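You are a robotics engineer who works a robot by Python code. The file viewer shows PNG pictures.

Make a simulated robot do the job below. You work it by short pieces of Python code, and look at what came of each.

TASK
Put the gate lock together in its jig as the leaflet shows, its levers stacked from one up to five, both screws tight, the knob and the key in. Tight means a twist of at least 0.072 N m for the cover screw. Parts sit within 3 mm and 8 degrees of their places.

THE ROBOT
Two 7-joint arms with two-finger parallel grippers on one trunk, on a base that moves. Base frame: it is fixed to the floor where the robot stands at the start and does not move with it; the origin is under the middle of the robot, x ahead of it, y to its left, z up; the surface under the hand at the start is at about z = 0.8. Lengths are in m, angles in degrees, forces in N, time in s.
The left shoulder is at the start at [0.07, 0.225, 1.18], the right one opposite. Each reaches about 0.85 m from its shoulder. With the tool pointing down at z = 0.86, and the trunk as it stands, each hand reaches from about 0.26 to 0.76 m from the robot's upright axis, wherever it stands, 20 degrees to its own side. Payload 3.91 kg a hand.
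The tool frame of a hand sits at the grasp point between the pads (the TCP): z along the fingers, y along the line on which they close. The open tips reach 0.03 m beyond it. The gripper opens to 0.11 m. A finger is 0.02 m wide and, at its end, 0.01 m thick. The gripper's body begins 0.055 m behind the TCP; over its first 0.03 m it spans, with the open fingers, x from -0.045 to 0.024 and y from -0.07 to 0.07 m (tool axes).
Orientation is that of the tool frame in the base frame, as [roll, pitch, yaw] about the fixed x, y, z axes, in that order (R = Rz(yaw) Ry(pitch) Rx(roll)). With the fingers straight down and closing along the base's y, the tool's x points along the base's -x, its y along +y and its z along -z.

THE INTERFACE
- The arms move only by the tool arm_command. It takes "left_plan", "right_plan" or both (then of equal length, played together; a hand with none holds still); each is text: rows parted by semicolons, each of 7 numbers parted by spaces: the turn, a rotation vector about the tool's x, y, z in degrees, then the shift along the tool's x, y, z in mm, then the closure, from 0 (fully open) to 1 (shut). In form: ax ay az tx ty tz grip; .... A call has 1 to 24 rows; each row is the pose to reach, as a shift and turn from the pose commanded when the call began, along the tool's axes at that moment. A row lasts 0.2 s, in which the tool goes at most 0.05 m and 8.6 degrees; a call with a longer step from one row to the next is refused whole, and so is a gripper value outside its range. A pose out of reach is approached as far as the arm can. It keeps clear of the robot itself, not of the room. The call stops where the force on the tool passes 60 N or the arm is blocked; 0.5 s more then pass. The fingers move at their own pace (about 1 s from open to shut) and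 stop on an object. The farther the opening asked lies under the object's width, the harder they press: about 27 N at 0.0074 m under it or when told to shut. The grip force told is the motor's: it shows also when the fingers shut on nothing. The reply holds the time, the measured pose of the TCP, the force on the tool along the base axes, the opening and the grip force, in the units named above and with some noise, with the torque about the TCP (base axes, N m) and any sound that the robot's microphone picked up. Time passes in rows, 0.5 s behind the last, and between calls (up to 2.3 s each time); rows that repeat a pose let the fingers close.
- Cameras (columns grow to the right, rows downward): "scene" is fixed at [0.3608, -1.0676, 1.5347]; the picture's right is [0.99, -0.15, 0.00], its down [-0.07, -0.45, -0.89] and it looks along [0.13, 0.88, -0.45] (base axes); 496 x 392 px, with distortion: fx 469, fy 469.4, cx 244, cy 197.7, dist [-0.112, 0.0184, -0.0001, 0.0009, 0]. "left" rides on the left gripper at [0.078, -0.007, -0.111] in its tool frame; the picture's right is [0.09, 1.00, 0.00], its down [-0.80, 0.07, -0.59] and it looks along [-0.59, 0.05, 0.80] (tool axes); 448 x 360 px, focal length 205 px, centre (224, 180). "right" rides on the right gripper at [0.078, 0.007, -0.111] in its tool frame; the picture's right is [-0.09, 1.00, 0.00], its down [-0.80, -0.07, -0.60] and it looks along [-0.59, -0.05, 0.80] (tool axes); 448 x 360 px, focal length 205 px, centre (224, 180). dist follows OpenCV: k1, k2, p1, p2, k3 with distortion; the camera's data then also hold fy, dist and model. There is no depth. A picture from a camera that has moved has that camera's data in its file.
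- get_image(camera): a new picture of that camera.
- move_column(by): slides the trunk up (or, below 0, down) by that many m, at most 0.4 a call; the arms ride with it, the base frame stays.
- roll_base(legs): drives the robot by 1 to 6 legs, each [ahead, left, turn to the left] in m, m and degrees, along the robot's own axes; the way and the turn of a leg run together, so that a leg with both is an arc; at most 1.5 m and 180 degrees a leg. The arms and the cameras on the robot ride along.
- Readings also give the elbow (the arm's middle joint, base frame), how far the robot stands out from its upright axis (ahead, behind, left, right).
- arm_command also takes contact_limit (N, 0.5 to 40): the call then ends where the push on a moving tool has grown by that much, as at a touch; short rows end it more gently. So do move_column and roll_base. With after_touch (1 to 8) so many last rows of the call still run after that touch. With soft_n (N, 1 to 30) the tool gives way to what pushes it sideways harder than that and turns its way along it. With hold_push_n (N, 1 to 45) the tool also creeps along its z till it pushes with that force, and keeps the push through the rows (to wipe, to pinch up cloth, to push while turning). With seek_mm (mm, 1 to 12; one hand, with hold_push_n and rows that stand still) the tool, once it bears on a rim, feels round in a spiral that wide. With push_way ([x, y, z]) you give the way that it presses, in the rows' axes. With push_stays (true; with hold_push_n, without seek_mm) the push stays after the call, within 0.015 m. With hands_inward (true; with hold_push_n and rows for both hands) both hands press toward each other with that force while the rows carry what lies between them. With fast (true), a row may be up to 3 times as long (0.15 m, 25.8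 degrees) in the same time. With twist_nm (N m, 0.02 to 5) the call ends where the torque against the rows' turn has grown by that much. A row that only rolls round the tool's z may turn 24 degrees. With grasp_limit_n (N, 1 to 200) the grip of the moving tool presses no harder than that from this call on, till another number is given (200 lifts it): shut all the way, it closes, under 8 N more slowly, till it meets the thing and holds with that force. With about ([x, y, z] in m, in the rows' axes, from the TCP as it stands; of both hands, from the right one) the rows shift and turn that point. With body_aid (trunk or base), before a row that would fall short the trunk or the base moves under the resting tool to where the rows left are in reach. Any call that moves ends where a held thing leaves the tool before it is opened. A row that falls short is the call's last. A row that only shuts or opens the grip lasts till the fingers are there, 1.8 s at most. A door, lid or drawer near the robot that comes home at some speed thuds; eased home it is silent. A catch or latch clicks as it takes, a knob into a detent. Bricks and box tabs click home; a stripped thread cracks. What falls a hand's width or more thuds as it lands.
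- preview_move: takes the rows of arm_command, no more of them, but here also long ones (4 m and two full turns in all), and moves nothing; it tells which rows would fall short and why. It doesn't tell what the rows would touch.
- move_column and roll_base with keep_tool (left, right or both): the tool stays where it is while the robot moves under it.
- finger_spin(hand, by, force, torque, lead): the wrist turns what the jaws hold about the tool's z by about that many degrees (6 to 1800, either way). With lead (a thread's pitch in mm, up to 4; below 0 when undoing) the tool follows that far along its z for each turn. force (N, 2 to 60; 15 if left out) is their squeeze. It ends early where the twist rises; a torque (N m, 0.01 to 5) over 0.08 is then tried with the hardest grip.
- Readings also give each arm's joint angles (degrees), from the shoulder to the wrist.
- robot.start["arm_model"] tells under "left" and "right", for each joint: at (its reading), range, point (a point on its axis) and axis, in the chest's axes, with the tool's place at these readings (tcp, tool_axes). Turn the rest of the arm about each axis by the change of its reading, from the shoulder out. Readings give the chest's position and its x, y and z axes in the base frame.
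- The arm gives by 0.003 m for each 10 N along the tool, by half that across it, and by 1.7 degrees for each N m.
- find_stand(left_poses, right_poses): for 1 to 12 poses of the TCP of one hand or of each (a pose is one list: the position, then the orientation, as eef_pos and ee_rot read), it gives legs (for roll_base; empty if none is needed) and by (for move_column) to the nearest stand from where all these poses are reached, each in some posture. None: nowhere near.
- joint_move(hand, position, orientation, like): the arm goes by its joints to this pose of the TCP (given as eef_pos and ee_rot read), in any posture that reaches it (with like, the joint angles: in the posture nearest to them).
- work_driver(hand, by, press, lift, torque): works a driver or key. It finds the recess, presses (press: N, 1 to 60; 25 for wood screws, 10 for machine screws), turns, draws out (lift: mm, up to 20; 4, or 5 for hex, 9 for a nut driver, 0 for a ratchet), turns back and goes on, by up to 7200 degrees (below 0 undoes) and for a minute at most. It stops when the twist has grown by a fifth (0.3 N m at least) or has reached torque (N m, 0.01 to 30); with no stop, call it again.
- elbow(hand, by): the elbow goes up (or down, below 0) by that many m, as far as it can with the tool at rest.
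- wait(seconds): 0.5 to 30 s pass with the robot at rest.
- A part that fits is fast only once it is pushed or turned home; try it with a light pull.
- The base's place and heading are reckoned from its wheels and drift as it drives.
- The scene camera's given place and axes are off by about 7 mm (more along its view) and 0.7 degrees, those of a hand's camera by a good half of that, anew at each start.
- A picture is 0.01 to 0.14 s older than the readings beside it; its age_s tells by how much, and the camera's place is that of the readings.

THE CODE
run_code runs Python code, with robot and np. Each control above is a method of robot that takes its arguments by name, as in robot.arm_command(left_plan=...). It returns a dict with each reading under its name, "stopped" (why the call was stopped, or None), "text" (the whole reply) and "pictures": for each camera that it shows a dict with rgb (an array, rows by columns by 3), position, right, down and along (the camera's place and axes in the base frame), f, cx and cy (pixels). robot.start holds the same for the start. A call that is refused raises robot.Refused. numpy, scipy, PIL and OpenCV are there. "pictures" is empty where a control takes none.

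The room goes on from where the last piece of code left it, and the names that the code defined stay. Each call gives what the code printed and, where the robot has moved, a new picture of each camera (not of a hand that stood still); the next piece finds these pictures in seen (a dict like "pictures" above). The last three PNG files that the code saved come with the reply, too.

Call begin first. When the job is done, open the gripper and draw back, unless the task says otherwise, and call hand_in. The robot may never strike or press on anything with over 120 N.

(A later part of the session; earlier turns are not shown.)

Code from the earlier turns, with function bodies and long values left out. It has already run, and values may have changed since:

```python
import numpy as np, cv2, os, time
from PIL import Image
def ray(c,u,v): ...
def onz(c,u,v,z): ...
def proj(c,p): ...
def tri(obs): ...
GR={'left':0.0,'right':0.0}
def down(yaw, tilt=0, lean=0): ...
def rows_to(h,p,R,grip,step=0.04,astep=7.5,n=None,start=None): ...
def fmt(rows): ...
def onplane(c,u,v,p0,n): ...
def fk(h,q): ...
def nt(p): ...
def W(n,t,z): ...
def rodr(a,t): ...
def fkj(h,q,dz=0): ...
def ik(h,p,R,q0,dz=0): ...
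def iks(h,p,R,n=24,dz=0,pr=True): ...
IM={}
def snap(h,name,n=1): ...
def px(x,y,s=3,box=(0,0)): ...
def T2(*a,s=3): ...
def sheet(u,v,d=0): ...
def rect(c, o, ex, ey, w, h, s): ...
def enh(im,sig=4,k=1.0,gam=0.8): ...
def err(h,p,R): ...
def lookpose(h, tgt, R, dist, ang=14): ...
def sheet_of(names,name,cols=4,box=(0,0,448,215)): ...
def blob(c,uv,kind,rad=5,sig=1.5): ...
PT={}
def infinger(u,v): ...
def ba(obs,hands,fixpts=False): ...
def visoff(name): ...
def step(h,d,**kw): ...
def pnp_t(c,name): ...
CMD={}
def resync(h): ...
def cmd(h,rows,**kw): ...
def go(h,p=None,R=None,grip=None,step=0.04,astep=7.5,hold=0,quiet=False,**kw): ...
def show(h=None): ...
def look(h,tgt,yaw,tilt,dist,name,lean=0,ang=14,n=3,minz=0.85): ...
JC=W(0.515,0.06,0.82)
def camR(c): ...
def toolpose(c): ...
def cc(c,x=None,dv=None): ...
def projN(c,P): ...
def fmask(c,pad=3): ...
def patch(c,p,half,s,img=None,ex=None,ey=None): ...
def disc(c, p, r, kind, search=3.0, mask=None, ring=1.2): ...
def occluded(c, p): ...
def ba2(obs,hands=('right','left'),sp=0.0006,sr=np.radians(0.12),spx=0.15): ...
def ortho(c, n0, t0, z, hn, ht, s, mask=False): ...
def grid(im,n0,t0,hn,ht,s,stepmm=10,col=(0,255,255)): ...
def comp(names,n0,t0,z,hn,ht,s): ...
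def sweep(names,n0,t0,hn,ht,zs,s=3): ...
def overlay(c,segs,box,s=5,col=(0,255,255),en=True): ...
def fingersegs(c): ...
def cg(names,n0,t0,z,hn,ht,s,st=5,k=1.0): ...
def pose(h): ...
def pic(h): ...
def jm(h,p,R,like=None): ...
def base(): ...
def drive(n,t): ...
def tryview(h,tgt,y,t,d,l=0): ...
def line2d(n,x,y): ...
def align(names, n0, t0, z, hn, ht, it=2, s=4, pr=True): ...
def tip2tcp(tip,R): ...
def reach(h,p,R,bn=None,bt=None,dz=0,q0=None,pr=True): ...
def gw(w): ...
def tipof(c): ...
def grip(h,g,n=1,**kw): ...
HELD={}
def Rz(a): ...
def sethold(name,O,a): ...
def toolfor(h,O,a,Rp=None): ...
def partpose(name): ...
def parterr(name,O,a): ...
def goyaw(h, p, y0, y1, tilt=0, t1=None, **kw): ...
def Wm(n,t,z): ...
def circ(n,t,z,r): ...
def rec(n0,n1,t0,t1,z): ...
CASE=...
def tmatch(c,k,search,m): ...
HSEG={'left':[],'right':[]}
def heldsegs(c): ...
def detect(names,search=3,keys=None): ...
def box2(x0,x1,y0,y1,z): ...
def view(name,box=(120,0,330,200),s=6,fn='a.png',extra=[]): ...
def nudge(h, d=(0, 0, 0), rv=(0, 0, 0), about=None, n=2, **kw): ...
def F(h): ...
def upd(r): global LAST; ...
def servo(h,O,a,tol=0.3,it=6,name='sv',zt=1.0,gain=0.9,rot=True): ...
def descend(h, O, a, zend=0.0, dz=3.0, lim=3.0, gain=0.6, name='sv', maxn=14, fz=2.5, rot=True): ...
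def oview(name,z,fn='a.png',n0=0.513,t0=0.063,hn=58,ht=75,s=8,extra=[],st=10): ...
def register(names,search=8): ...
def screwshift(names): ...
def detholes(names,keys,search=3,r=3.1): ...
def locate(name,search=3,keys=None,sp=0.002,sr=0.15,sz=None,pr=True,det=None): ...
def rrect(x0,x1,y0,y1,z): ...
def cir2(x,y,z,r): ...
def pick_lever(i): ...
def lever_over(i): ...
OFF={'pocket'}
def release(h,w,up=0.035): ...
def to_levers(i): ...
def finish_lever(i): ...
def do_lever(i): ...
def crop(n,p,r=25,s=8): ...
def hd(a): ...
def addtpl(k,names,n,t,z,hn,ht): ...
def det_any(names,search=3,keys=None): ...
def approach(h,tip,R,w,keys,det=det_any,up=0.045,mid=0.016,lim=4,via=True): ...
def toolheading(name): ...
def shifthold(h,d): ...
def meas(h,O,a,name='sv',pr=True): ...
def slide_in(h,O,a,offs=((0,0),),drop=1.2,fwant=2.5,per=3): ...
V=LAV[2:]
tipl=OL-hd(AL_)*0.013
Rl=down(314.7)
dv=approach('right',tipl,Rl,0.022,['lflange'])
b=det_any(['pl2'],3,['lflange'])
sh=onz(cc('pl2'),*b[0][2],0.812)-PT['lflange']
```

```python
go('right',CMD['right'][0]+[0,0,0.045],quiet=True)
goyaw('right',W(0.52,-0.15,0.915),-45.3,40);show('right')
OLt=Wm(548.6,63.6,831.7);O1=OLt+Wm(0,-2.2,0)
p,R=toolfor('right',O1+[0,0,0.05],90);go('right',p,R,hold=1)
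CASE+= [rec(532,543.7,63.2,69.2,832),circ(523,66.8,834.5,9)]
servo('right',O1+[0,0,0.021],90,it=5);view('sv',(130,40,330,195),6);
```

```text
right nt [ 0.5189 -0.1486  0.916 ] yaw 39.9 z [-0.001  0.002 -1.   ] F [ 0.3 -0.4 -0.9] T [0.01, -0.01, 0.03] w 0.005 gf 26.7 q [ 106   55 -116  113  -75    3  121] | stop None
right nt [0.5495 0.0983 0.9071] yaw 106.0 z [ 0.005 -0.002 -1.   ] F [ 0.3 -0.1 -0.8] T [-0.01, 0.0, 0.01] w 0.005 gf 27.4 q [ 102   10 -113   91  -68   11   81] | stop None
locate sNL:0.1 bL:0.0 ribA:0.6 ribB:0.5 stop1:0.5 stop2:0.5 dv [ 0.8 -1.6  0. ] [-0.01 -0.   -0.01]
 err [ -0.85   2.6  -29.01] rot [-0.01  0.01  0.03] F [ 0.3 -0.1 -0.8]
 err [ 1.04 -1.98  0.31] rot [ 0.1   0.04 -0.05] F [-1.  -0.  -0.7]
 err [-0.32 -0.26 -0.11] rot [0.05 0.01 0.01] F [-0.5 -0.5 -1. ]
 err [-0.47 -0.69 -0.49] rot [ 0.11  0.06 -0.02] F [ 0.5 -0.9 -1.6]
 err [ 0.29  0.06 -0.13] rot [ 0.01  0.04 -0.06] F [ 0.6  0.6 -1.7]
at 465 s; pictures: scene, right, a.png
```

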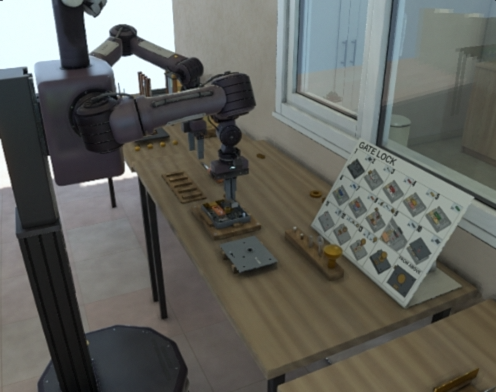

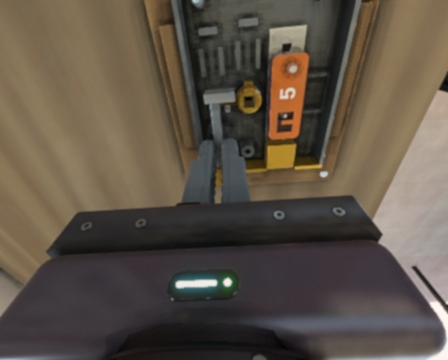

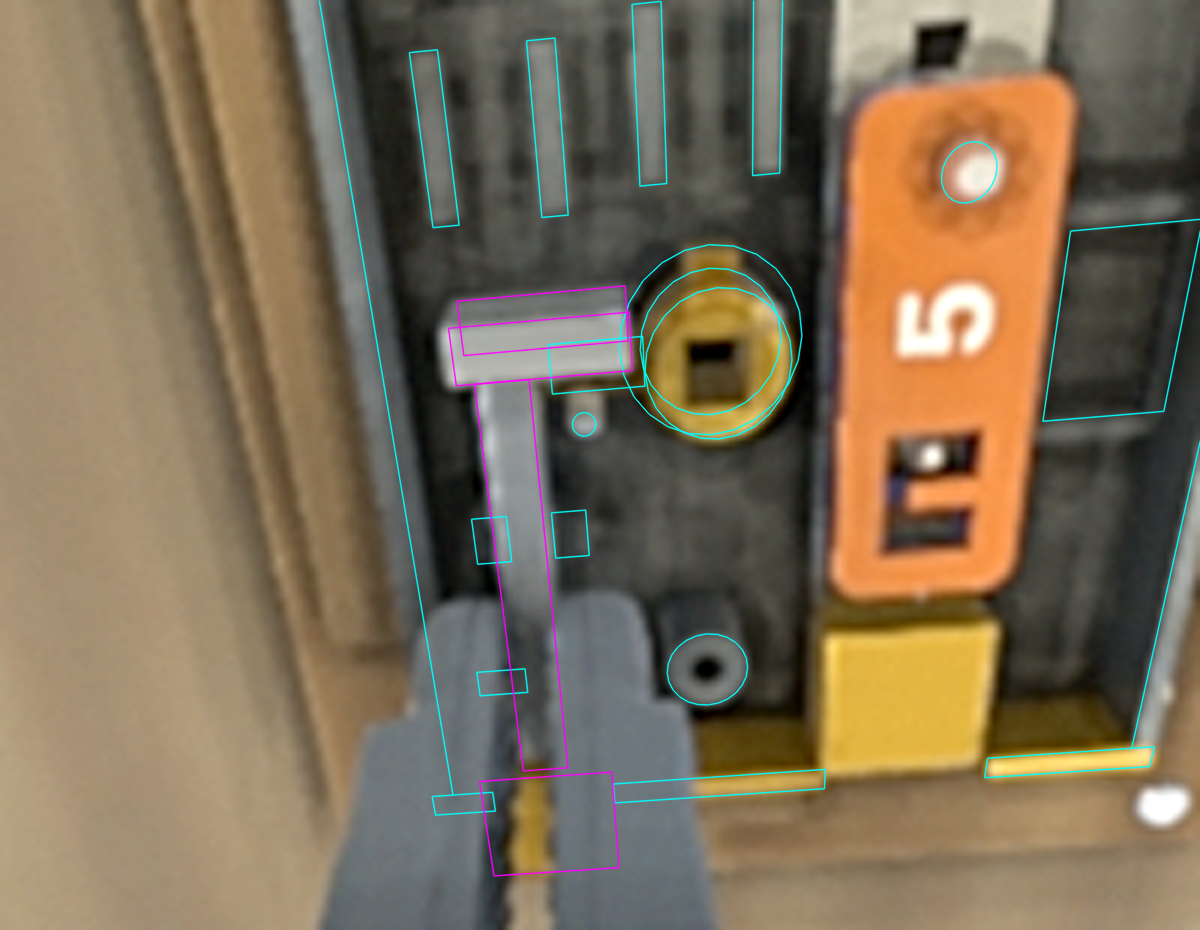

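```python
en=descend('right',O1,90,zend=9.8,dz=2.0,lim=3,fz=1.5,rot=False);view('sv',(150,50,310,195),7);
```

```text
left 21.2 err [0.29 0.05] rot [ 0.01  0.04 -0.06] F [ 0.6  0.6 -1.7] T [ 0.02 -0.02 -0.04] 
 left 19.2 err [-0.42  0.66] rot [0.03 0.07 0.03] F [-0.2  0.  -0.9] T [-0.03 -0.01  0.  ] 
 left 17.0 err [-0.17  0.94] rot [ 0.06  0.02 -0.03] F [-0.2  0.1 -1.2] T [-0.01 -0.02  0.03] 
 left 15.9 err [-0.22 -0.07] rot [ 0.09  0.06 -0.03] F [-0.   0.5 -0.9] T [-0.02 -0.04  0.01] 
 left 13.4 err [0.39 0.99] rot [ 0.06  0.05 -0.06] F [ 0.2  0.4 -0.5] T [ 0.01  0.02 -0.03] 
 left 12.3 err [-0.42  0.41] rot [ 0.11  0.05 -0.04] F [-0.  -0.2 -1. ] T [-0.01  0.01  0.02] 
 left 9.5 err [ 0.05 -0.37] rot [ 0.11  0.05 -0.02] F [-0.2 -0.1 -0.8] T [ 0.01  0.01 -0.03]
at 471 s; pictures: scene, right, a.png
```

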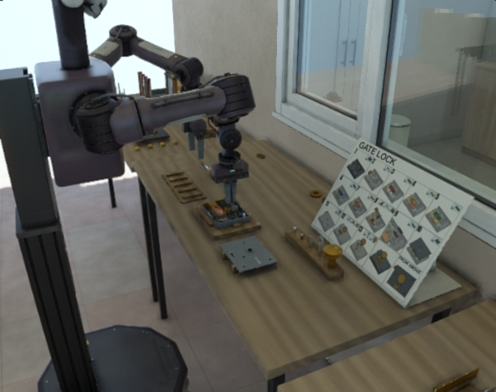

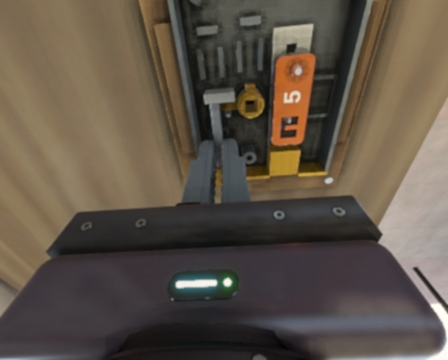

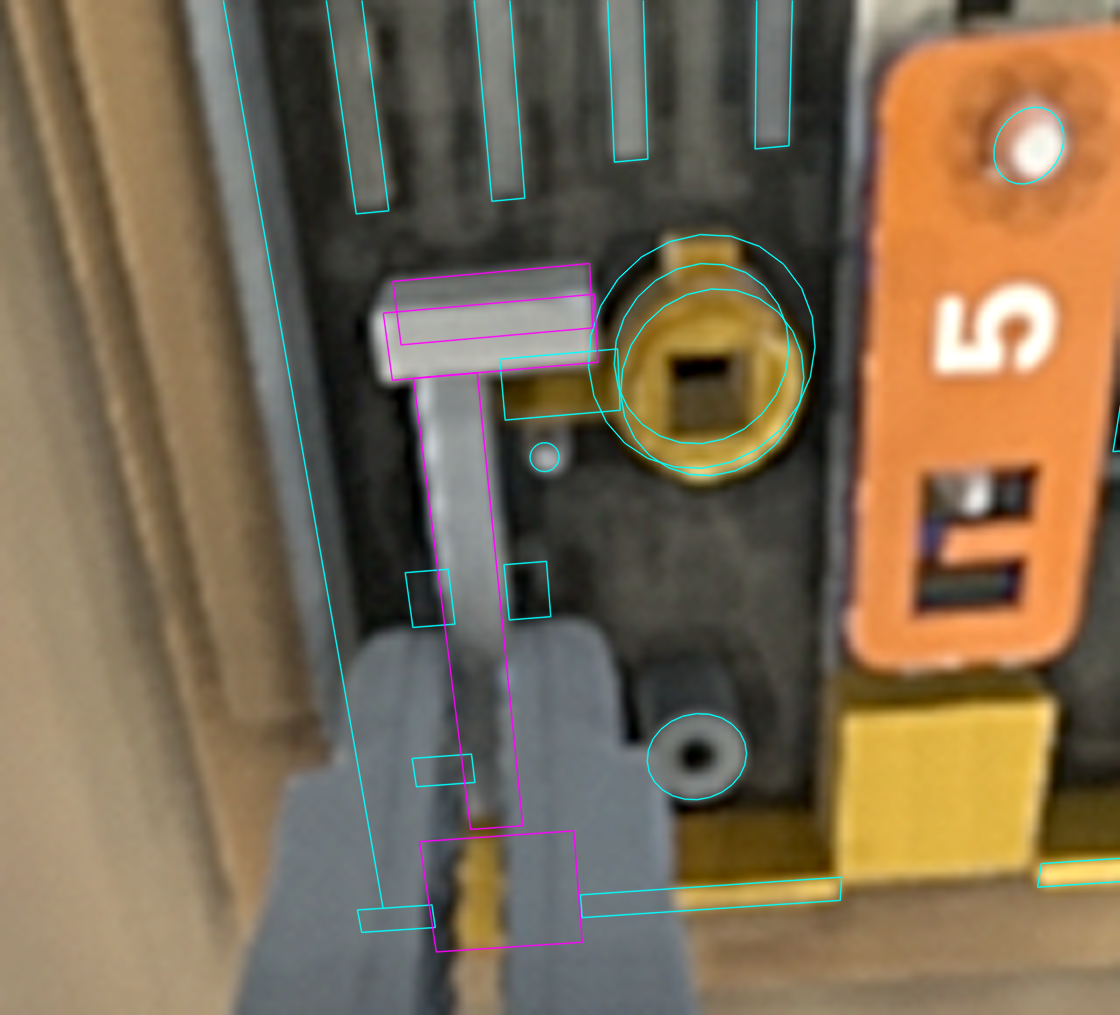

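```python
OLt=Wm(548.6,63.9,831.7)
for i in range(4):
    en=meas('right',OLt,90)
    if abs(en[1])<0.3 or abs(F('right')[1])>2.5: break
    nudge('right',Wm(en[0]*0.5,min(en[1]*0.9,1.2),0),n=3,contact_limit=3)
en=descend('right',OLt,90,zend=2.0,dz=1.5,lim=3,fz=1.5,rot=False);view('sv',(150,50,310,195),7);
```

```text
left 9.5 err [0.05 2.13] rot [ 0.1  0.1 -0. ] F [-0.2 -0.1 -0.8] T [ 0.01  0.01 -0.03] 
 left 9.4 err [-0.22  0.82] rot [0.1 0.  0. ] F [-0.1  0.1 -1.1] T [-0.01 -0.03  0.  ] 
 left 10.1 err [-0.15 -0.04] rot [ 0.1  0.  -0. ] F [ 0.2 -0.1 -0.8] T [0.   0.   0.01] 
 left 10.1 err [-0.15 -0.04] rot [ 0.06  0.02 -0.01] F [ 0.2 -0.1 -0.8] T [0.   0.   0.01] 
 left 7.9 err [ 0.18 -0.13] rot [ 0.09  0.03 -0.  ] F [-0.3  0.2 -1. ] T [-0.    0.02  0.  ] 
 left 6.5 err [-0.28  0.17] rot [ 0.08  0.05 -0.03] F [-0.4  0.2 -1. ] T [-0.02 -0.02 -0.02] 
 left 5.3 err [0.13 0.14] rot [ 0.12  0.04 -0.01] F [ 0.1  0.3 -0.8] T [0.   0.   0.02] 
 left 3.8 err [-0.51 -0.36] rot [ 0.12  0.03 -0.03] F [ 0.3 -0.  -0.6] T [-0.02  0.03 -0.01] 
 left 2.4 err [0.37 0.46] rot [ 0.01 -0.02  0.01] F [ 0.1 -0.  -0.8] T [-0.01  0.01 -0.01] 
 left 2.4 err [ 0.42 -0.48] rot [ 0.06  0.06 -0.01] F [ 0.1 -0.3 -0.8] T [-0.03  0.01  0.02] 
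 left 2.3 err [ 0.44 -0.46] rot [-0.04  0.17  0.04] F [ 0.9 -0.4  2. ] T [ 0.04 -0.03  0.01] stopped in row 3 (right hand): the force on the tool changed by as much as was asked; the commanded pose now lies on the row's line, as far along as the tool got
at 478 s; pictures: scene, right, a.png
```

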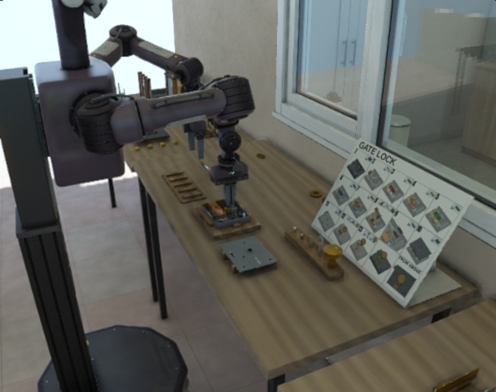

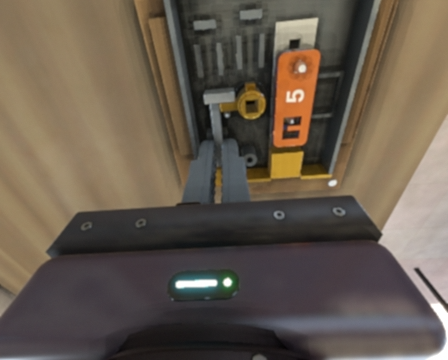

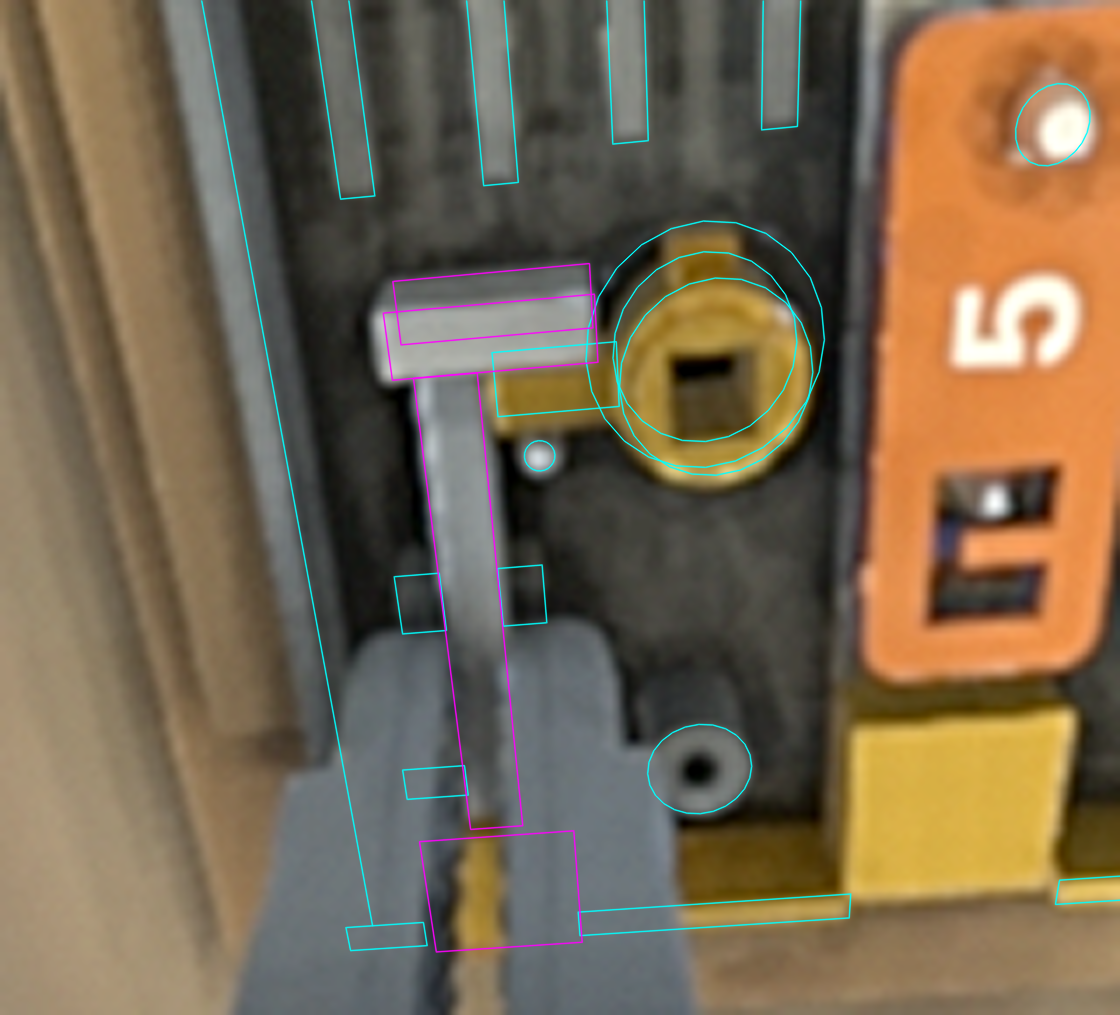

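```python
nudge('right',Wm(0,0,0.7),n=2)
release('right',0.0088);HELD.pop('right',None)
go('right',CMD['right'][0]+[0,0,0.02],grip=gw(0.09),quiet=True)
OFF.update({'g1','g0'})
def look(h,tgt,yaw,tilt,dist,name,lean=0,ang=14,n=3,minz=0.85):
    R=down(yaw,tilt,lean);p=lookpose(h,np.array(tgt),R,dist,ang);w=0.11*(1-GR[h])/2+0.01
    tip=min((p+R.apply([sx*0.01,sy*w,0.03]))[2] for sx in(-1,1) for sy in(-1,1))
    body=min((p+R.apply([x,sy*0.07,-0.055]))[2] for x in(-0.045,0.024) for sy in(-1,1))
    assert tip>minz and body>minz+0.02,(tip,body)
    r=go(h,p,R,hold=2,quiet=True)
    e_=np.linalg.norm(pose(h)[0]-p)
    if e_>0.005: print('short',name,e_);show(h)
    assert e_<0.03
    return snap(h,name,n)
V=[]
for i,v in enumerate([(130,-5,0.21),(196,-20,0.21),(196,10,0.22),(250,-10,0.21)]):
    look('right',W(0.535,0.08,0.83),*v,'m%d'%i);locate('m%d'%i);V.append('m%d'%i)
zs=np.arange(0.822,0.845,0.0005)
print('head',sweep(V,0.5486,0.122,10,10,zs),'rod',sweep(V,0.5486,0.100,6,6,zs),'flange',sweep(V,0.546,0.060,10,4,zs),'fol',sweep(V,0.523,0.0668,6,6,zs))
Image.fromarray(cg(V,0.535,0.08,0.832,32,65,10)).save('a.png')
```

```text
right nt [0.5471 0.1042 0.859 ] yaw 106.0 z [ 0.005 -0.003 -1.   ] F [-0.5 -0.5 -0.4] T [0.01, 0.06, 0.0] w 0.0083 gf 0.1 q [  97    7 -117   88  -65    8   81] | stop None
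locate sFL:0.2 sNL:0.1 bL:0.1 bR:0.1 ribA:0.5 ribB:0.1 stop1:0.2 stop2:0.3 dv [ 0.6 -0.8 -0.3] [0.01 0.   0.25]
locate sFL:0.3 sFR:0.3 sNL:0.3 bL:0.1 ribA:0.1 ribB:0.3 stop1:0.2 stop2:0.3 dv [ 0.3 -1.6 -0.2] [-0.01  0.02  0.15]
locate sFL:0.1 sFR:0.3 sNL:0.2 bL:0.0 ribA:0.3 ribB:0.2 stop1:0.1 stop2:0.4 dv [-0.5 -0.7 -0.8] [0.02 0.03 0.06]
locate sNL:0.1 bL:0.1 bR:0.1 ribA:0.3 ribB:0.7 stop1:0.2 stop2:0.1 dv [ 0.4 -0.8 -0. ] [ 0.   -0.    0.12]
head (np.float64(0.833), np.float32(0.95)) rod (np.float64(0.829), np.float32(0.99)) flange (np.float64(0.8325), np.float32(0.99)) fol (np.float64(0.8385), np.float32(0.94))
at 490 s; pictures: scene, right, a.png
```

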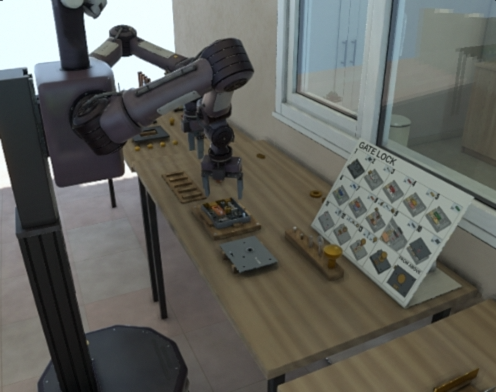

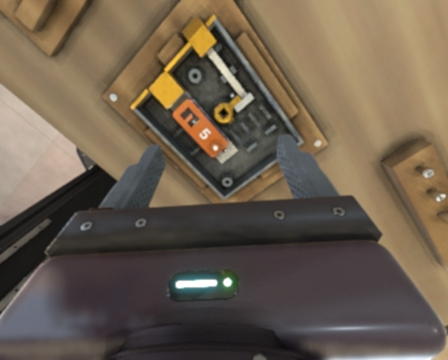

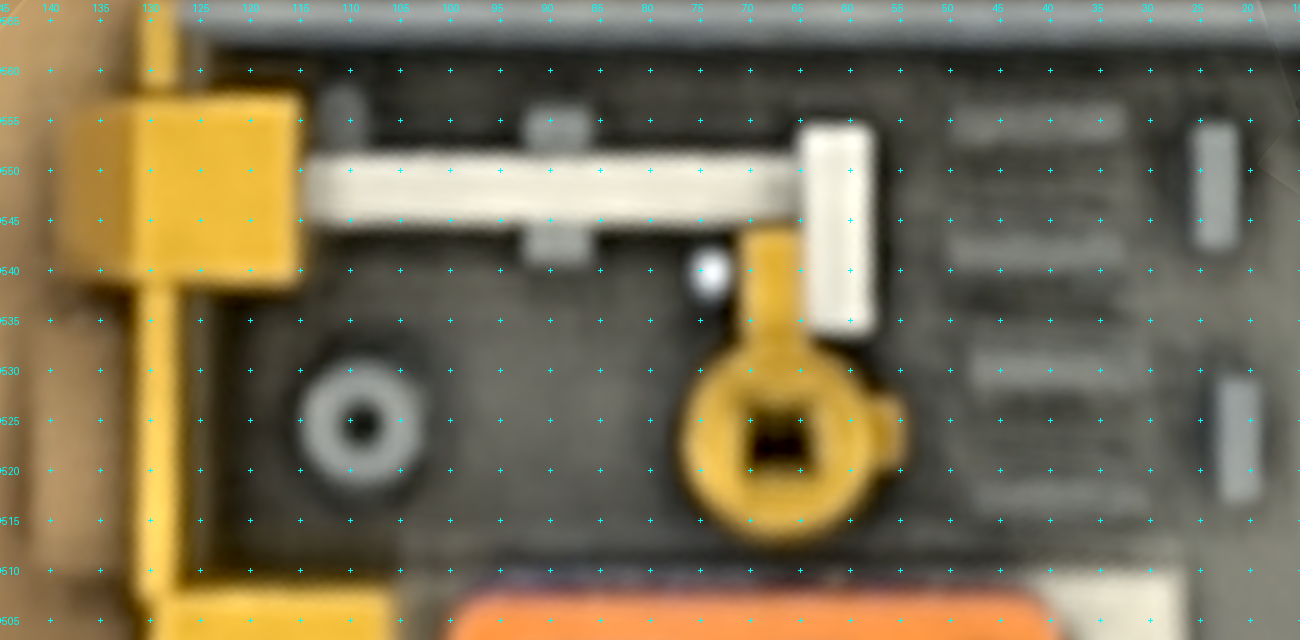

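```python
c=cc('L0');print(nt(onz(c,100,123,0.81)),nt(onz(c,76,126,0.806)))
c=cc('L6');BK=onz(c,90,142,0.812);print(nt(BK),nt(onz(c,51,145,0.806)))
go('right',W(0.52,0.03,0.93),down(196,0),quiet=True)
go('left',W(0.50,0.36,0.92),down(196),quiet=True)
drive(0.19,0.12)
r=upd(robot.move_column(by=-0.04));resync('left');resync('right');show()
for i,(y,t,d) in enumerate([(216,-8,0.23),(176,-10,0.23),(196,0,0.22)]): look('right',JC,y,t,d,'g%d'%i)
register(['g0','g1','g2'])
for v in [(196,-20,0.2),(196,0,0.2),(240,-10,0.2),(286,-10,0.2),(330,0,0.2),(196,-40,0.22),(16,0,0.2),(16,15,0.2)]: print(v,tryview('right',BK,*v))
```

```text
[0.8609 0.0215 0.81  ] [0.8613 0.0827 0.806 ]
[0.8573 0.0175 0.812 ] [0.862  0.0826 0.806 ]
base [ 0.1858  0.1207 -0.3189] None
left nt [0.5984 0.3782 0.8807] yaw 196.3 z [-0.002 -0.005 -1.   ] F [ 0.1  0.2 -0.4] T [0.01, 0.03, 0.02] w 0.0804 gf 0.0 q [ 115   57 -125  118  -71    5  -32] | stop None
right nt [0.6188 0.0468 0.8919] yaw 196.3 z [-0.003 -0.002 -1.   ] F [ 0.   0.8 -0.3] T [0.0, 0.05, 0.01] w 0.0903 gf 0.0 q [ 115   21 -123  108  -61   15   -6] | stop None
locate sFR:0.4 sNL:0.1 bL:0.0 bR:0.0 ribA:0.1 ribB:0.2 stop1:0.2 stop2:0.1 dv [ 1.2 -1.3  0.2] [ 0.   -0.01  0.08]
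locate sFL:0.2 sNR:0.5 sNL:0.3 bL:0.1 bR:0.0 ribA:0.3 ribB:0.2 stop1:0.3 stop2:0.5 dv [ 0.8 -0.8 -0.8] [-0.    0.02  0.02]
locate sFL:0.0 bL:0.1 ribA:0.3 ribB:0.1 stop1:0.1 stop2:0.2 dv [ 0.5 -0.6 -1.1] [-0.    0.01  0.1 ]
registered: shift [ 0.8 -0.9 -0.6] turn 0.07
(196, -20, 0.2) (0, 18, array([  95.,   22., -106.,   77.,  -66.,   -9.,  -34.]))
(196, 0, 0.2) (0, 11, array([  98.,   -2., -126.,   36.,  -73.,   34.,  -49.]))
(240, -10, 0.2) (0, 17, array([  97.,   19., -111.,   60.,  -67.,   15.,  -90.]))
(286, -10, 0.2) (0, 16, array([  98.,    6., -131.,   37.,  -62.,   44., -140.]))
(330, 0, 0.2) (72, 0, array([  96.,   -9., -147.,   24.,  -52.,   63., -172.]))
(196, -40, 0.22) (0, 24, array([ 77.,  34., -89.,  98., -60., -46., -39.]))
(16, 0, 0.2) (132, 0, array([  96.,  -11., -147.,   22.,  -38.,   70.,  157.]))
(16, 15, 0.2) (0, 12, array([  93.,   10., -101.,   47.,  -72.,    0.,  128.]))
at 502 s; pictures: scene, right, left
```

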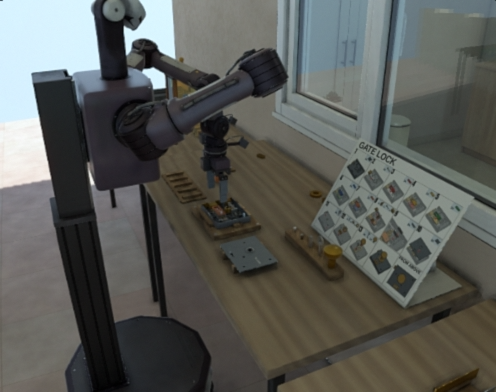

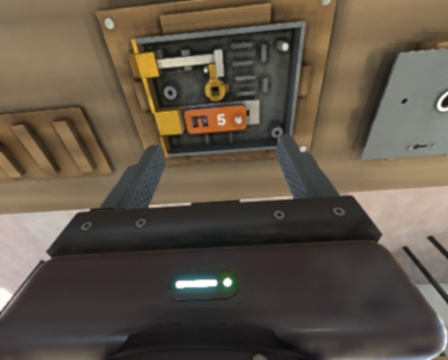

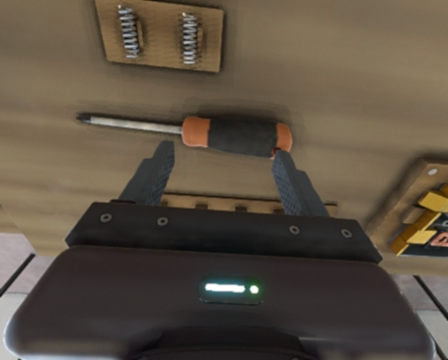

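```python
go('left',W(0.58,0.40,0.93),quiet=True)
go('right',W(0.72,0.06,0.93),down(196,-20),grip=gw(0.08),quiet=True)
TG=W(0.86,0.05,0.81);BV=[]
for i,v in enumerate([(196,-38,0.21),(196,-18,0.195),(196,-2,0.195),(240,-8,0.195),(280,0,0.195)]):
    look('right',TG,*v,'bk%d'%i,minz=0.832);BV.append('bk%d'%i)
Image.fromarray(np.vstack([np.hstack([crop(n,TG,75,3) for n in (BV+BV[:1])[i:i+3]]) for i in(0,3)])).save('a.png');show('right')
```

```text
right nt [0.8488 0.0219 0.8882] yaw 279.6 z [-0.002  0.    -1.   ] F [-0.1  0.4  0.4] T [-0.01, 0.0, 0.02] w 0.0804 gf 0.1 q [  98   -8 -143   31  -63   50 -126] | stop None
at 512 s; pictures: scene, right, left, a.png
```

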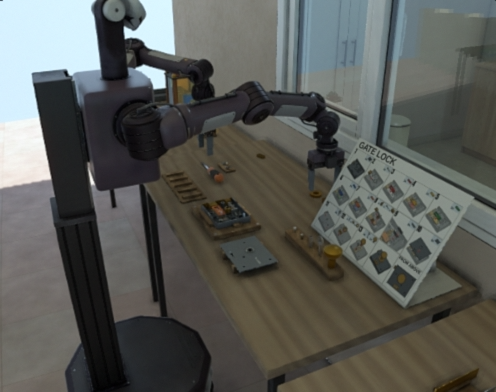

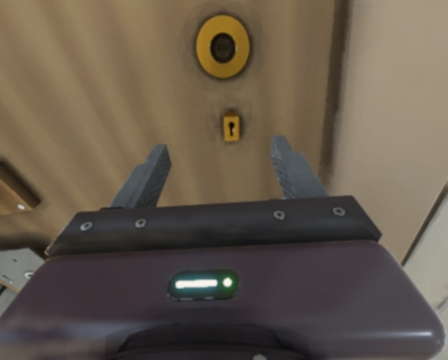

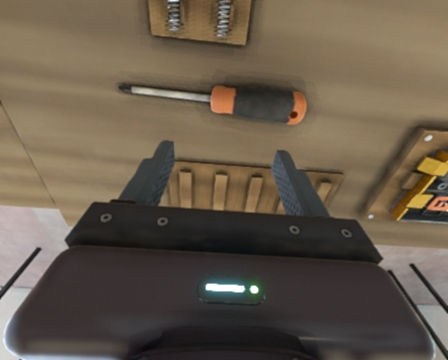

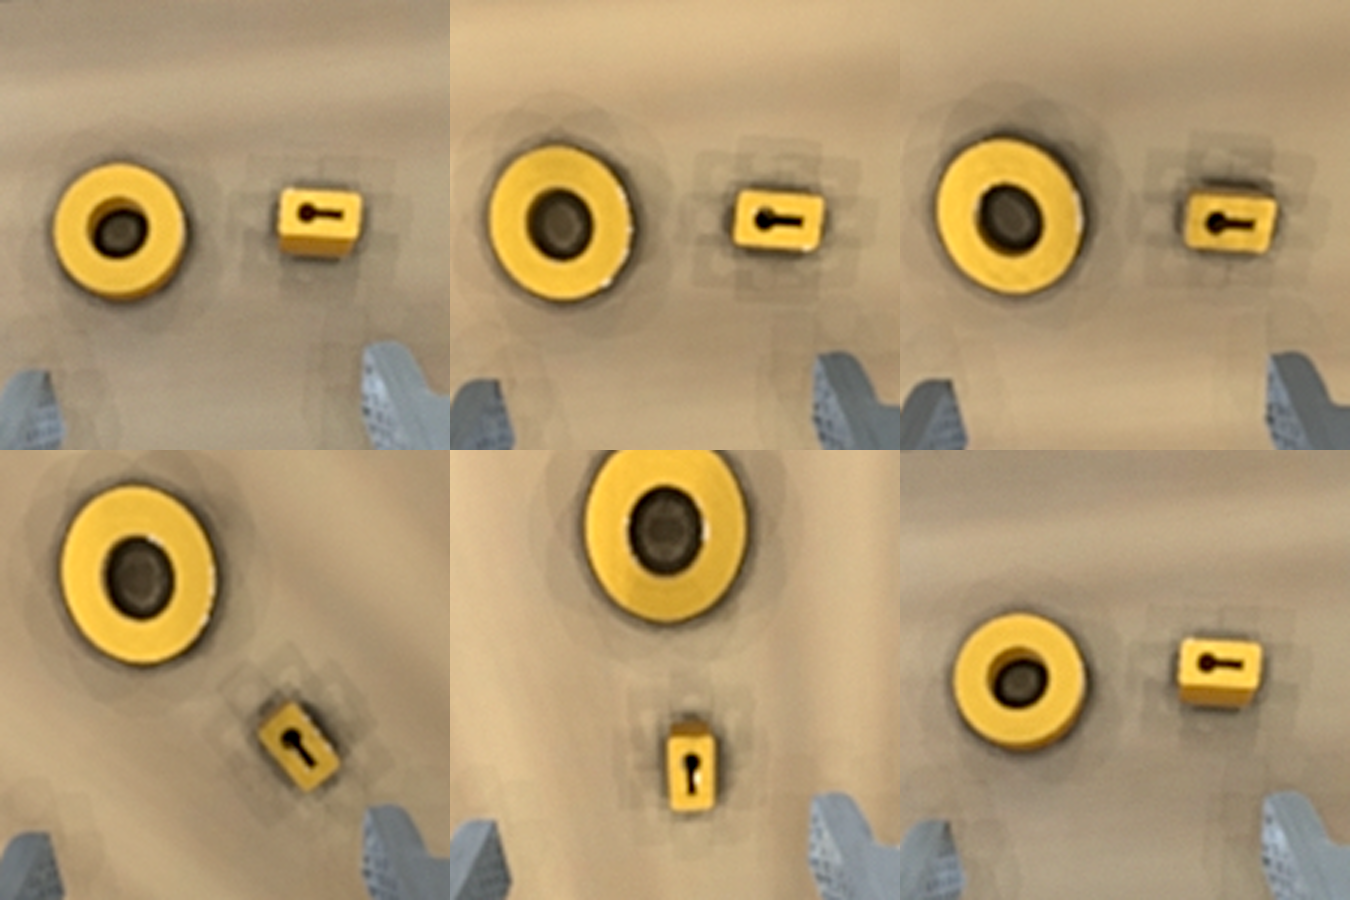

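```python
zs=np.arange(0.796,0.83,0.0005)
z0=sweep(BV,0.857,0.018,6,9,zs);print(z0)
align(BV,0.857,0.018,z0[0],6,9)
print('block',sweep(BV,0.857,0.018,6,9,zs),'rose',sweep(BV,0.862,0.0826,18,18,zs))
Image.fromarray(np.hstack([cg(BV,0.857,0.018,z0[0],20,20,16),cg(BV,0.862,0.0826,sweep(BV,0.862,0.0826,18,18,zs)[0],26.7,26.7,12)[:640]])).save('a.png')
```

```text
(np.float64(0.814), np.float32(0.96))
align [[np.float64(-0.3), np.float64(-0.1)], [np.float64(0.1), np.float64(-0.1)], [np.float64(-0.2), np.float64(0.2)], [np.float64(0.3), np.float64(0.3)], [np.float64(0.1), np.float64(-0.3)]]
block (np.float64(0.814), np.float32(0.98)) rose (np.float64(0.8055), np.float32(0.97))
at 512 s; pictures: a.png
```

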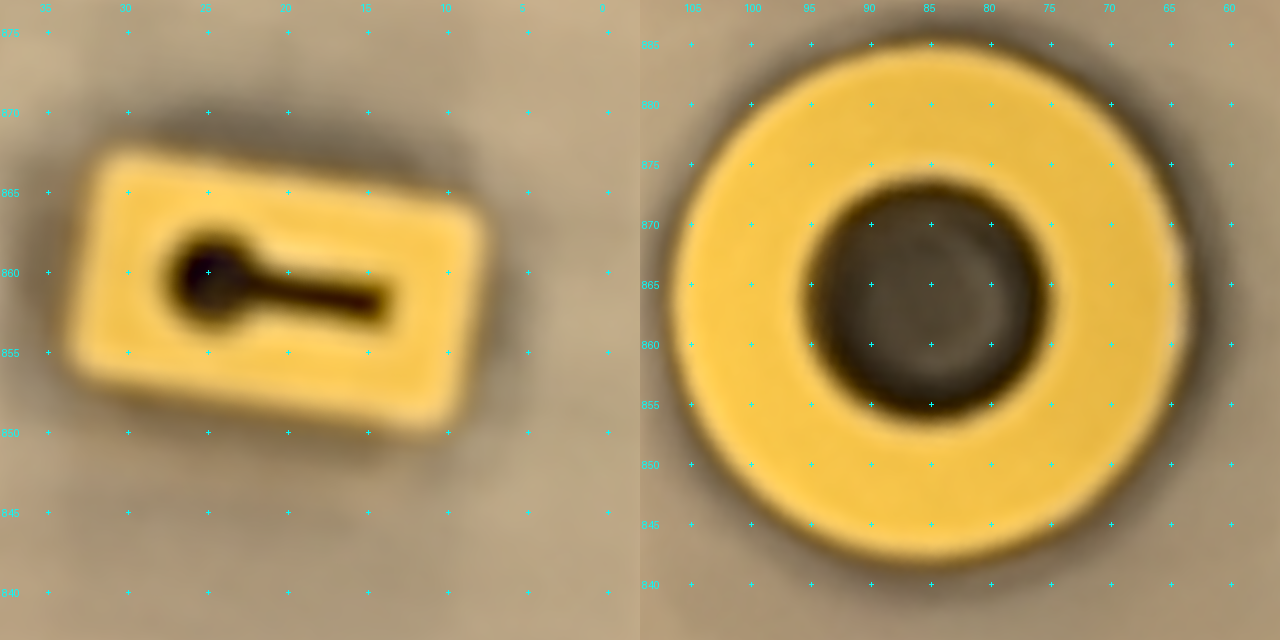

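```python
CV=['cover0','cr1','cr7','cl1','cl14']
print(sweep(CV,0.49,-0.165,12,12,np.arange(0.80,0.84,0.0005)))
zc=sweep(CV,0.49,-0.165,12,12,np.arange(0.80,0.84,0.0005))[0]
grid(enh(ortho('cover0',0.48,-0.165,zc,62,75,8),6),0.48,-0.165,62,75,8,10).save('a.png')
Rk=down(196-9.5,-30);reach('right',tip2tcp(Wm(865.8,19.6,812.5),Rk),Rk,q0=[95,20,-106,77,-66,0])
Rk2=down(196,-30)
for bn,bt in[(0.085,0.11),(0.05,0.11),(0.05,0.16)]: reach('right',tip2tcp(Wm(478,68.8,833),Rk2),Rk2,bn,bt,q0=[95,20,-106,77,-66,0])
```

```text
(np.float64(0.825), np.float32(0.89))
   right err 0 margin 21 [ 79.  18. -90.  65. -63. -32. -41.]
   right err 0 margin 15 [ 109.    7. -122.  127.  -69.  -29.   27.]
   right err 0 margin 15 [ 105.   13. -119.  121.  -69.  -29.   17.]
   right err 0 margin 14 [ 101.   27. -118.  127.  -70.  -35.    7.]
at 512 s; pictures: a.png
```

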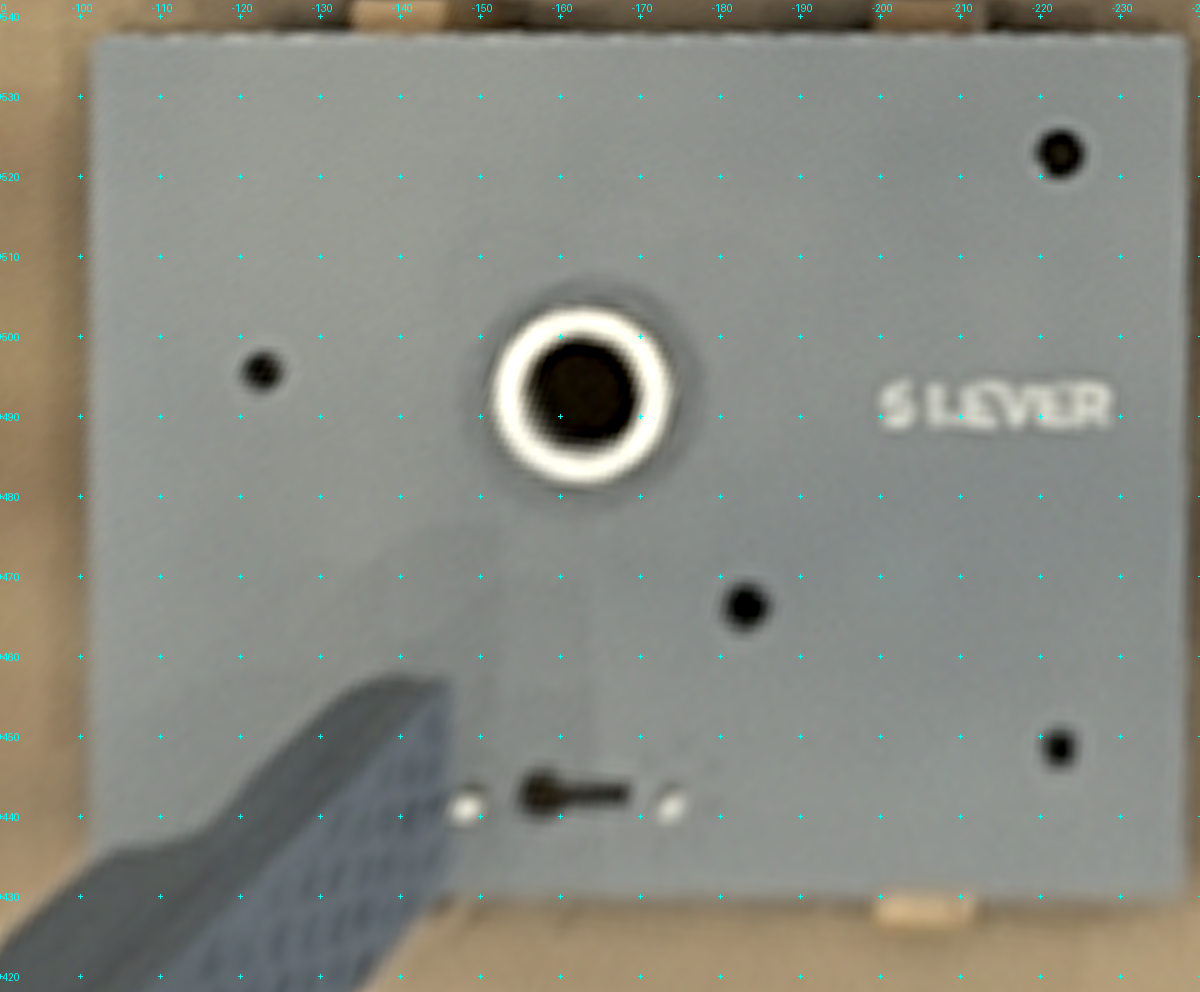

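```python
addtpl('blk',BV,859,20.7,814,6,9);addtpl('rose',BV,863.5,85.3,805.5,14,14)
OK_=Wm(859.0,20.7,814);tipk=OK_+hd(-9.5)*0.0065+[0,0,-0.0015]
go('right',W(0.80,0.05,0.92),down(215,-20),grip=gw(0.04),quiet=True)
dv=approach('right',tipk,Rk,0.038,['blk','rose'],mid=0.02);show('right')
grid(enh(ortho('pl',0.859,0.021,0.814,30,40,10),8),0.859,0.021,30,40,10,5).save('a.png')
```

```text
locate blk:0.1 dv [-1.1  0.1 -0. ] [-0.  0. -0.]
 tip err [  2.3  -0.4 -19.9] [-0.8  0.1 -0.3]
locate blk:0.0 dv [-0.2 -0.4 -0. ] [-0.  0. -0.]
 tip err [-1.1 -1.3 -1.5] [ 0.4 -0.2 -0.1]
 tip err [0.1 0.1 1.7] [-0.7 -0.6 -0.3]
 tip err [-0.5 -0.  -1.9] [-0.7  0.4  0.2]
 tip err [ 0.  -0.3  0.1] [-0.1  0.   0.7]
right nt [0.8516 0.0215 0.8372] yaw 186.3 z [ 0.496 -0.084 -0.864] F [-0.1  0.   0.7] T [-0.02, 0.0, -0.01] w 0.0381 gf 0.0 q [  88   16 -107   67  -58  -21  -31] | stop None
at 521 s; pictures: scene, right, a.png
```

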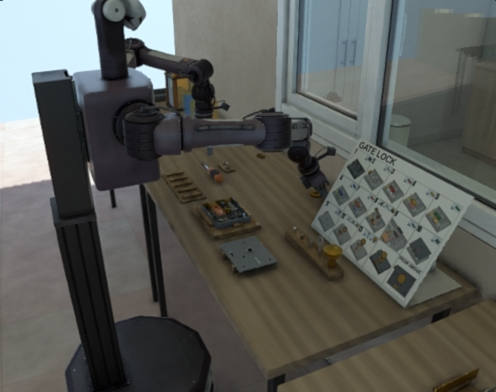

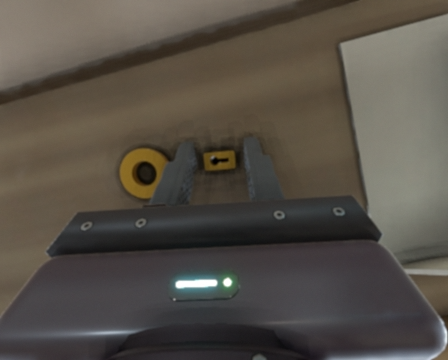

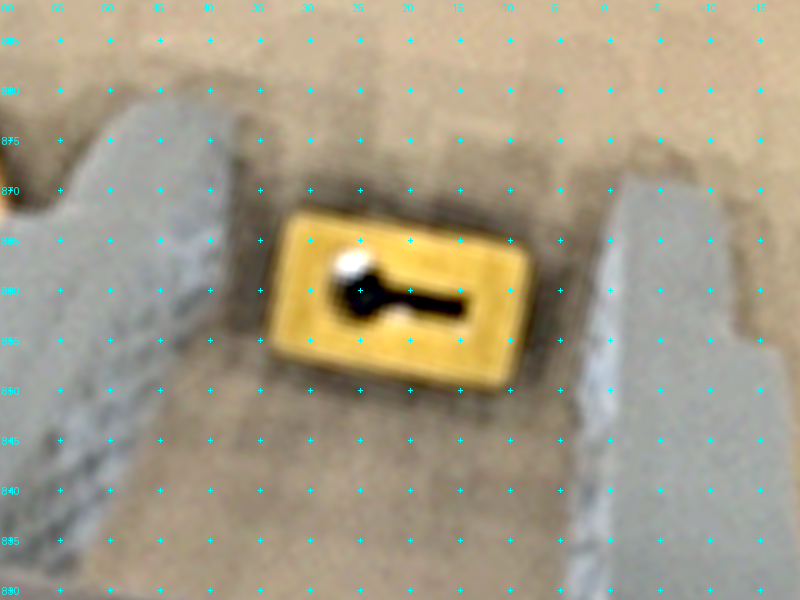

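```python
grip('right',1.0,2);snap('right','pl2',3);IM['pl2']['dv']=dv.copy()
go('right',CMD['right'][0]+[0,0,0.02],step=0.007,hold=1);snap('right','pl3',3)
sethold('pl2',OK_,toolheading('pl2')+90)
HSEG['right']=[box2(-11.7,11.7,-7.2,7.2,0),cir2(4.1,0,0,3),box2(-7,1,-1,1,0)]
Image.fromarray(np.hstack([view(n,(190,130,250,190),11,None) for n in('pl2','pl3')])).save('a.png')
```

```text
right nt [0.8514 0.0219 0.837 ] yaw 186.3 z [ 0.494 -0.084 -0.865] F [-0.2  0.1  0.3] T [-0.02, -0.01, 0.03] w 0.0229 gf 26.8 q [  88   16 -107   67  -58  -21  -31] | stop None
right nt [0.8519 0.0208 0.8582] yaw 186.3 z [ 0.496 -0.084 -0.864] F [-0.4  0.1 -0.1] T [0.0, 0.03, -0.03] w 0.0229 gf 27.4 q [  90   17 -106   68  -60  -21  -30] | stop None
held at [-4.4  0.7 25.4]
at 523 s; pictures: scene, right, a.png
```

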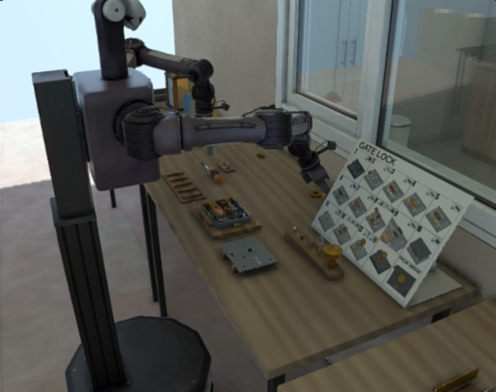

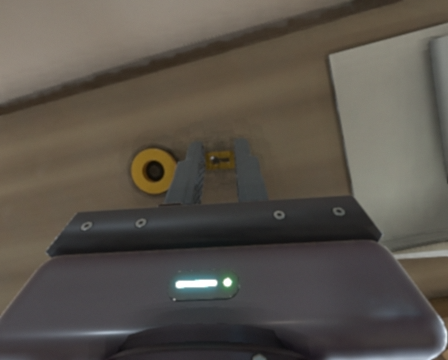

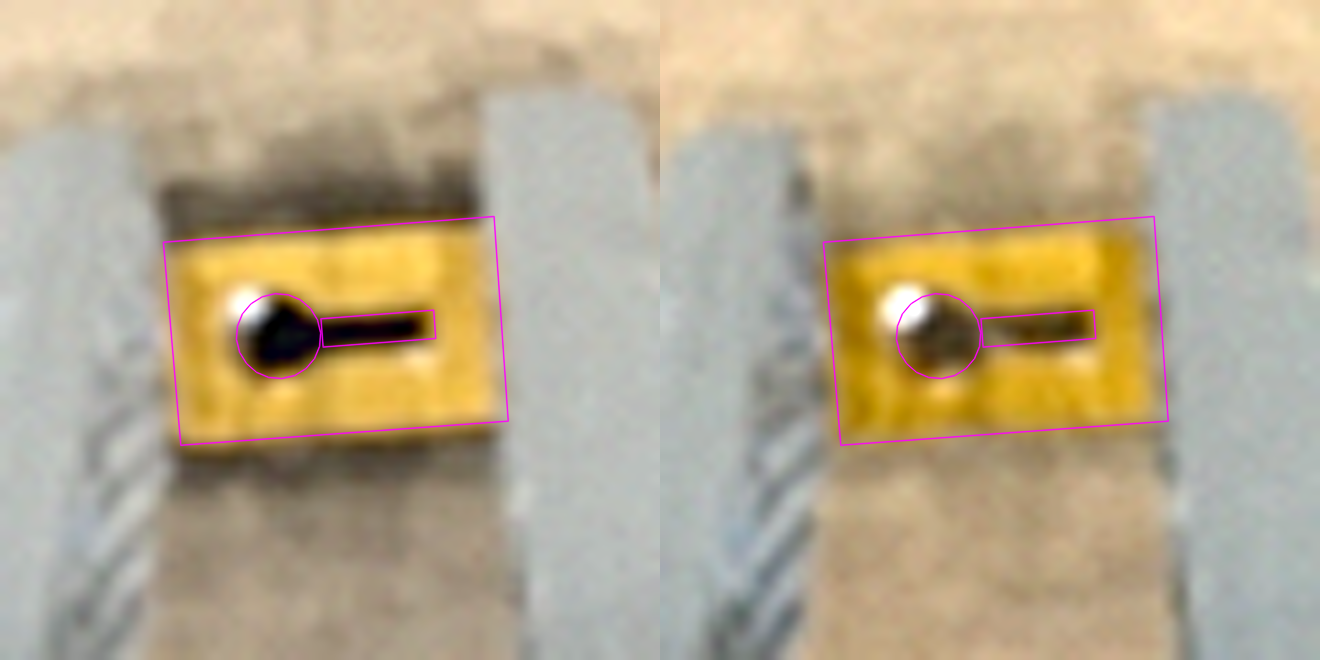

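```python
shifthold('right',(0,-0.45,0))
go('right',W(0.78,0.04,0.92),quiet=True)
go('right',W(0.60,0.065,0.92),down(196,-30),quiet=True)
drive(0.07,0.12)
r=upd(robot.move_column(by=0.03));resync('left');resync('right')
OKt=Wm(471.7,68.85,834.5)
for i,dz in enumerate([0.06,0.04]):
    p,R=toolfor('right',OKt+[0,0,dz],90);go('right',p,R,hold=2,quiet=True);snap('right','g%d'%i,2)
register(['g0','g1'])
servo('right',OKt+[0,0,0.019],90,it=5);view('sv',(140,60,310,195),7);show('right')
```

```text
base [ 0.0708  0.1211 -0.2534] None
locate sFL:0.2 sFR:0.2 sNR:0.5 bL:0.1 bR:0.0 ribA:0.3 ribB:0.2 stop1:0.2 stop2:0.2 dv [ 1.7 -0.9 -0.4] [-0.   -0.01  0.  ]
locate sFL:0.1 sFR:0.1 sNR:0.2 bL:0.1 bR:0.1 ribA:0.2 ribB:0.3 stop1:0.3 stop2:0.1 dv [ 0.3  0.1 -0.1] [-0.   -0.    0.03]
registered: shift [ 1.  -0.4 -0.3] turn 0.02
locate sFL:0.1 sFR:0.1 sNR:0.2 bL:0.1 bR:0.1 ribA:0.2 ribB:0.3 stop1:0.3 stop2:0.0 dv [-0.7  0.5 -0.1] [-0.   -0.    0.02]
 err [ -2.09  -1.08 -20.51] rot [ 0.05 -0.3  -0.29] F [ 0.   0.2 -0.7]
 err [-0.02 -0.42 -1.13] rot [0.09 0.23 0.3 ] F [-0.8 -0.3 -0.6]
 err [ 0.8   0.31 -1.11] rot [0.07 0.19 0.23] F [ 0.1 -0.   0.4]
 err [-0.44  0.51 -0.31] rot [-0.1  -0.34 -0.04] F [-0.7  0.2 -0.3]
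 err [ 0.28  0.68 -0.56] rot [-0.05  0.17  0.01] F [-0.3 -0.5 -0.4]
right nt [0.462  0.0676 0.8792] yaw 196.0 z [ 0.505 -0.002 -0.863] F [-0.3 -0.5 -0.4] T [-0.01, 0.01, 0.04] w 0.0229 gf 27.1 q [ 105   12 -122  125  -68  -32   20] | stop None
at 533 s; pictures: scene, right, left, a.png
```

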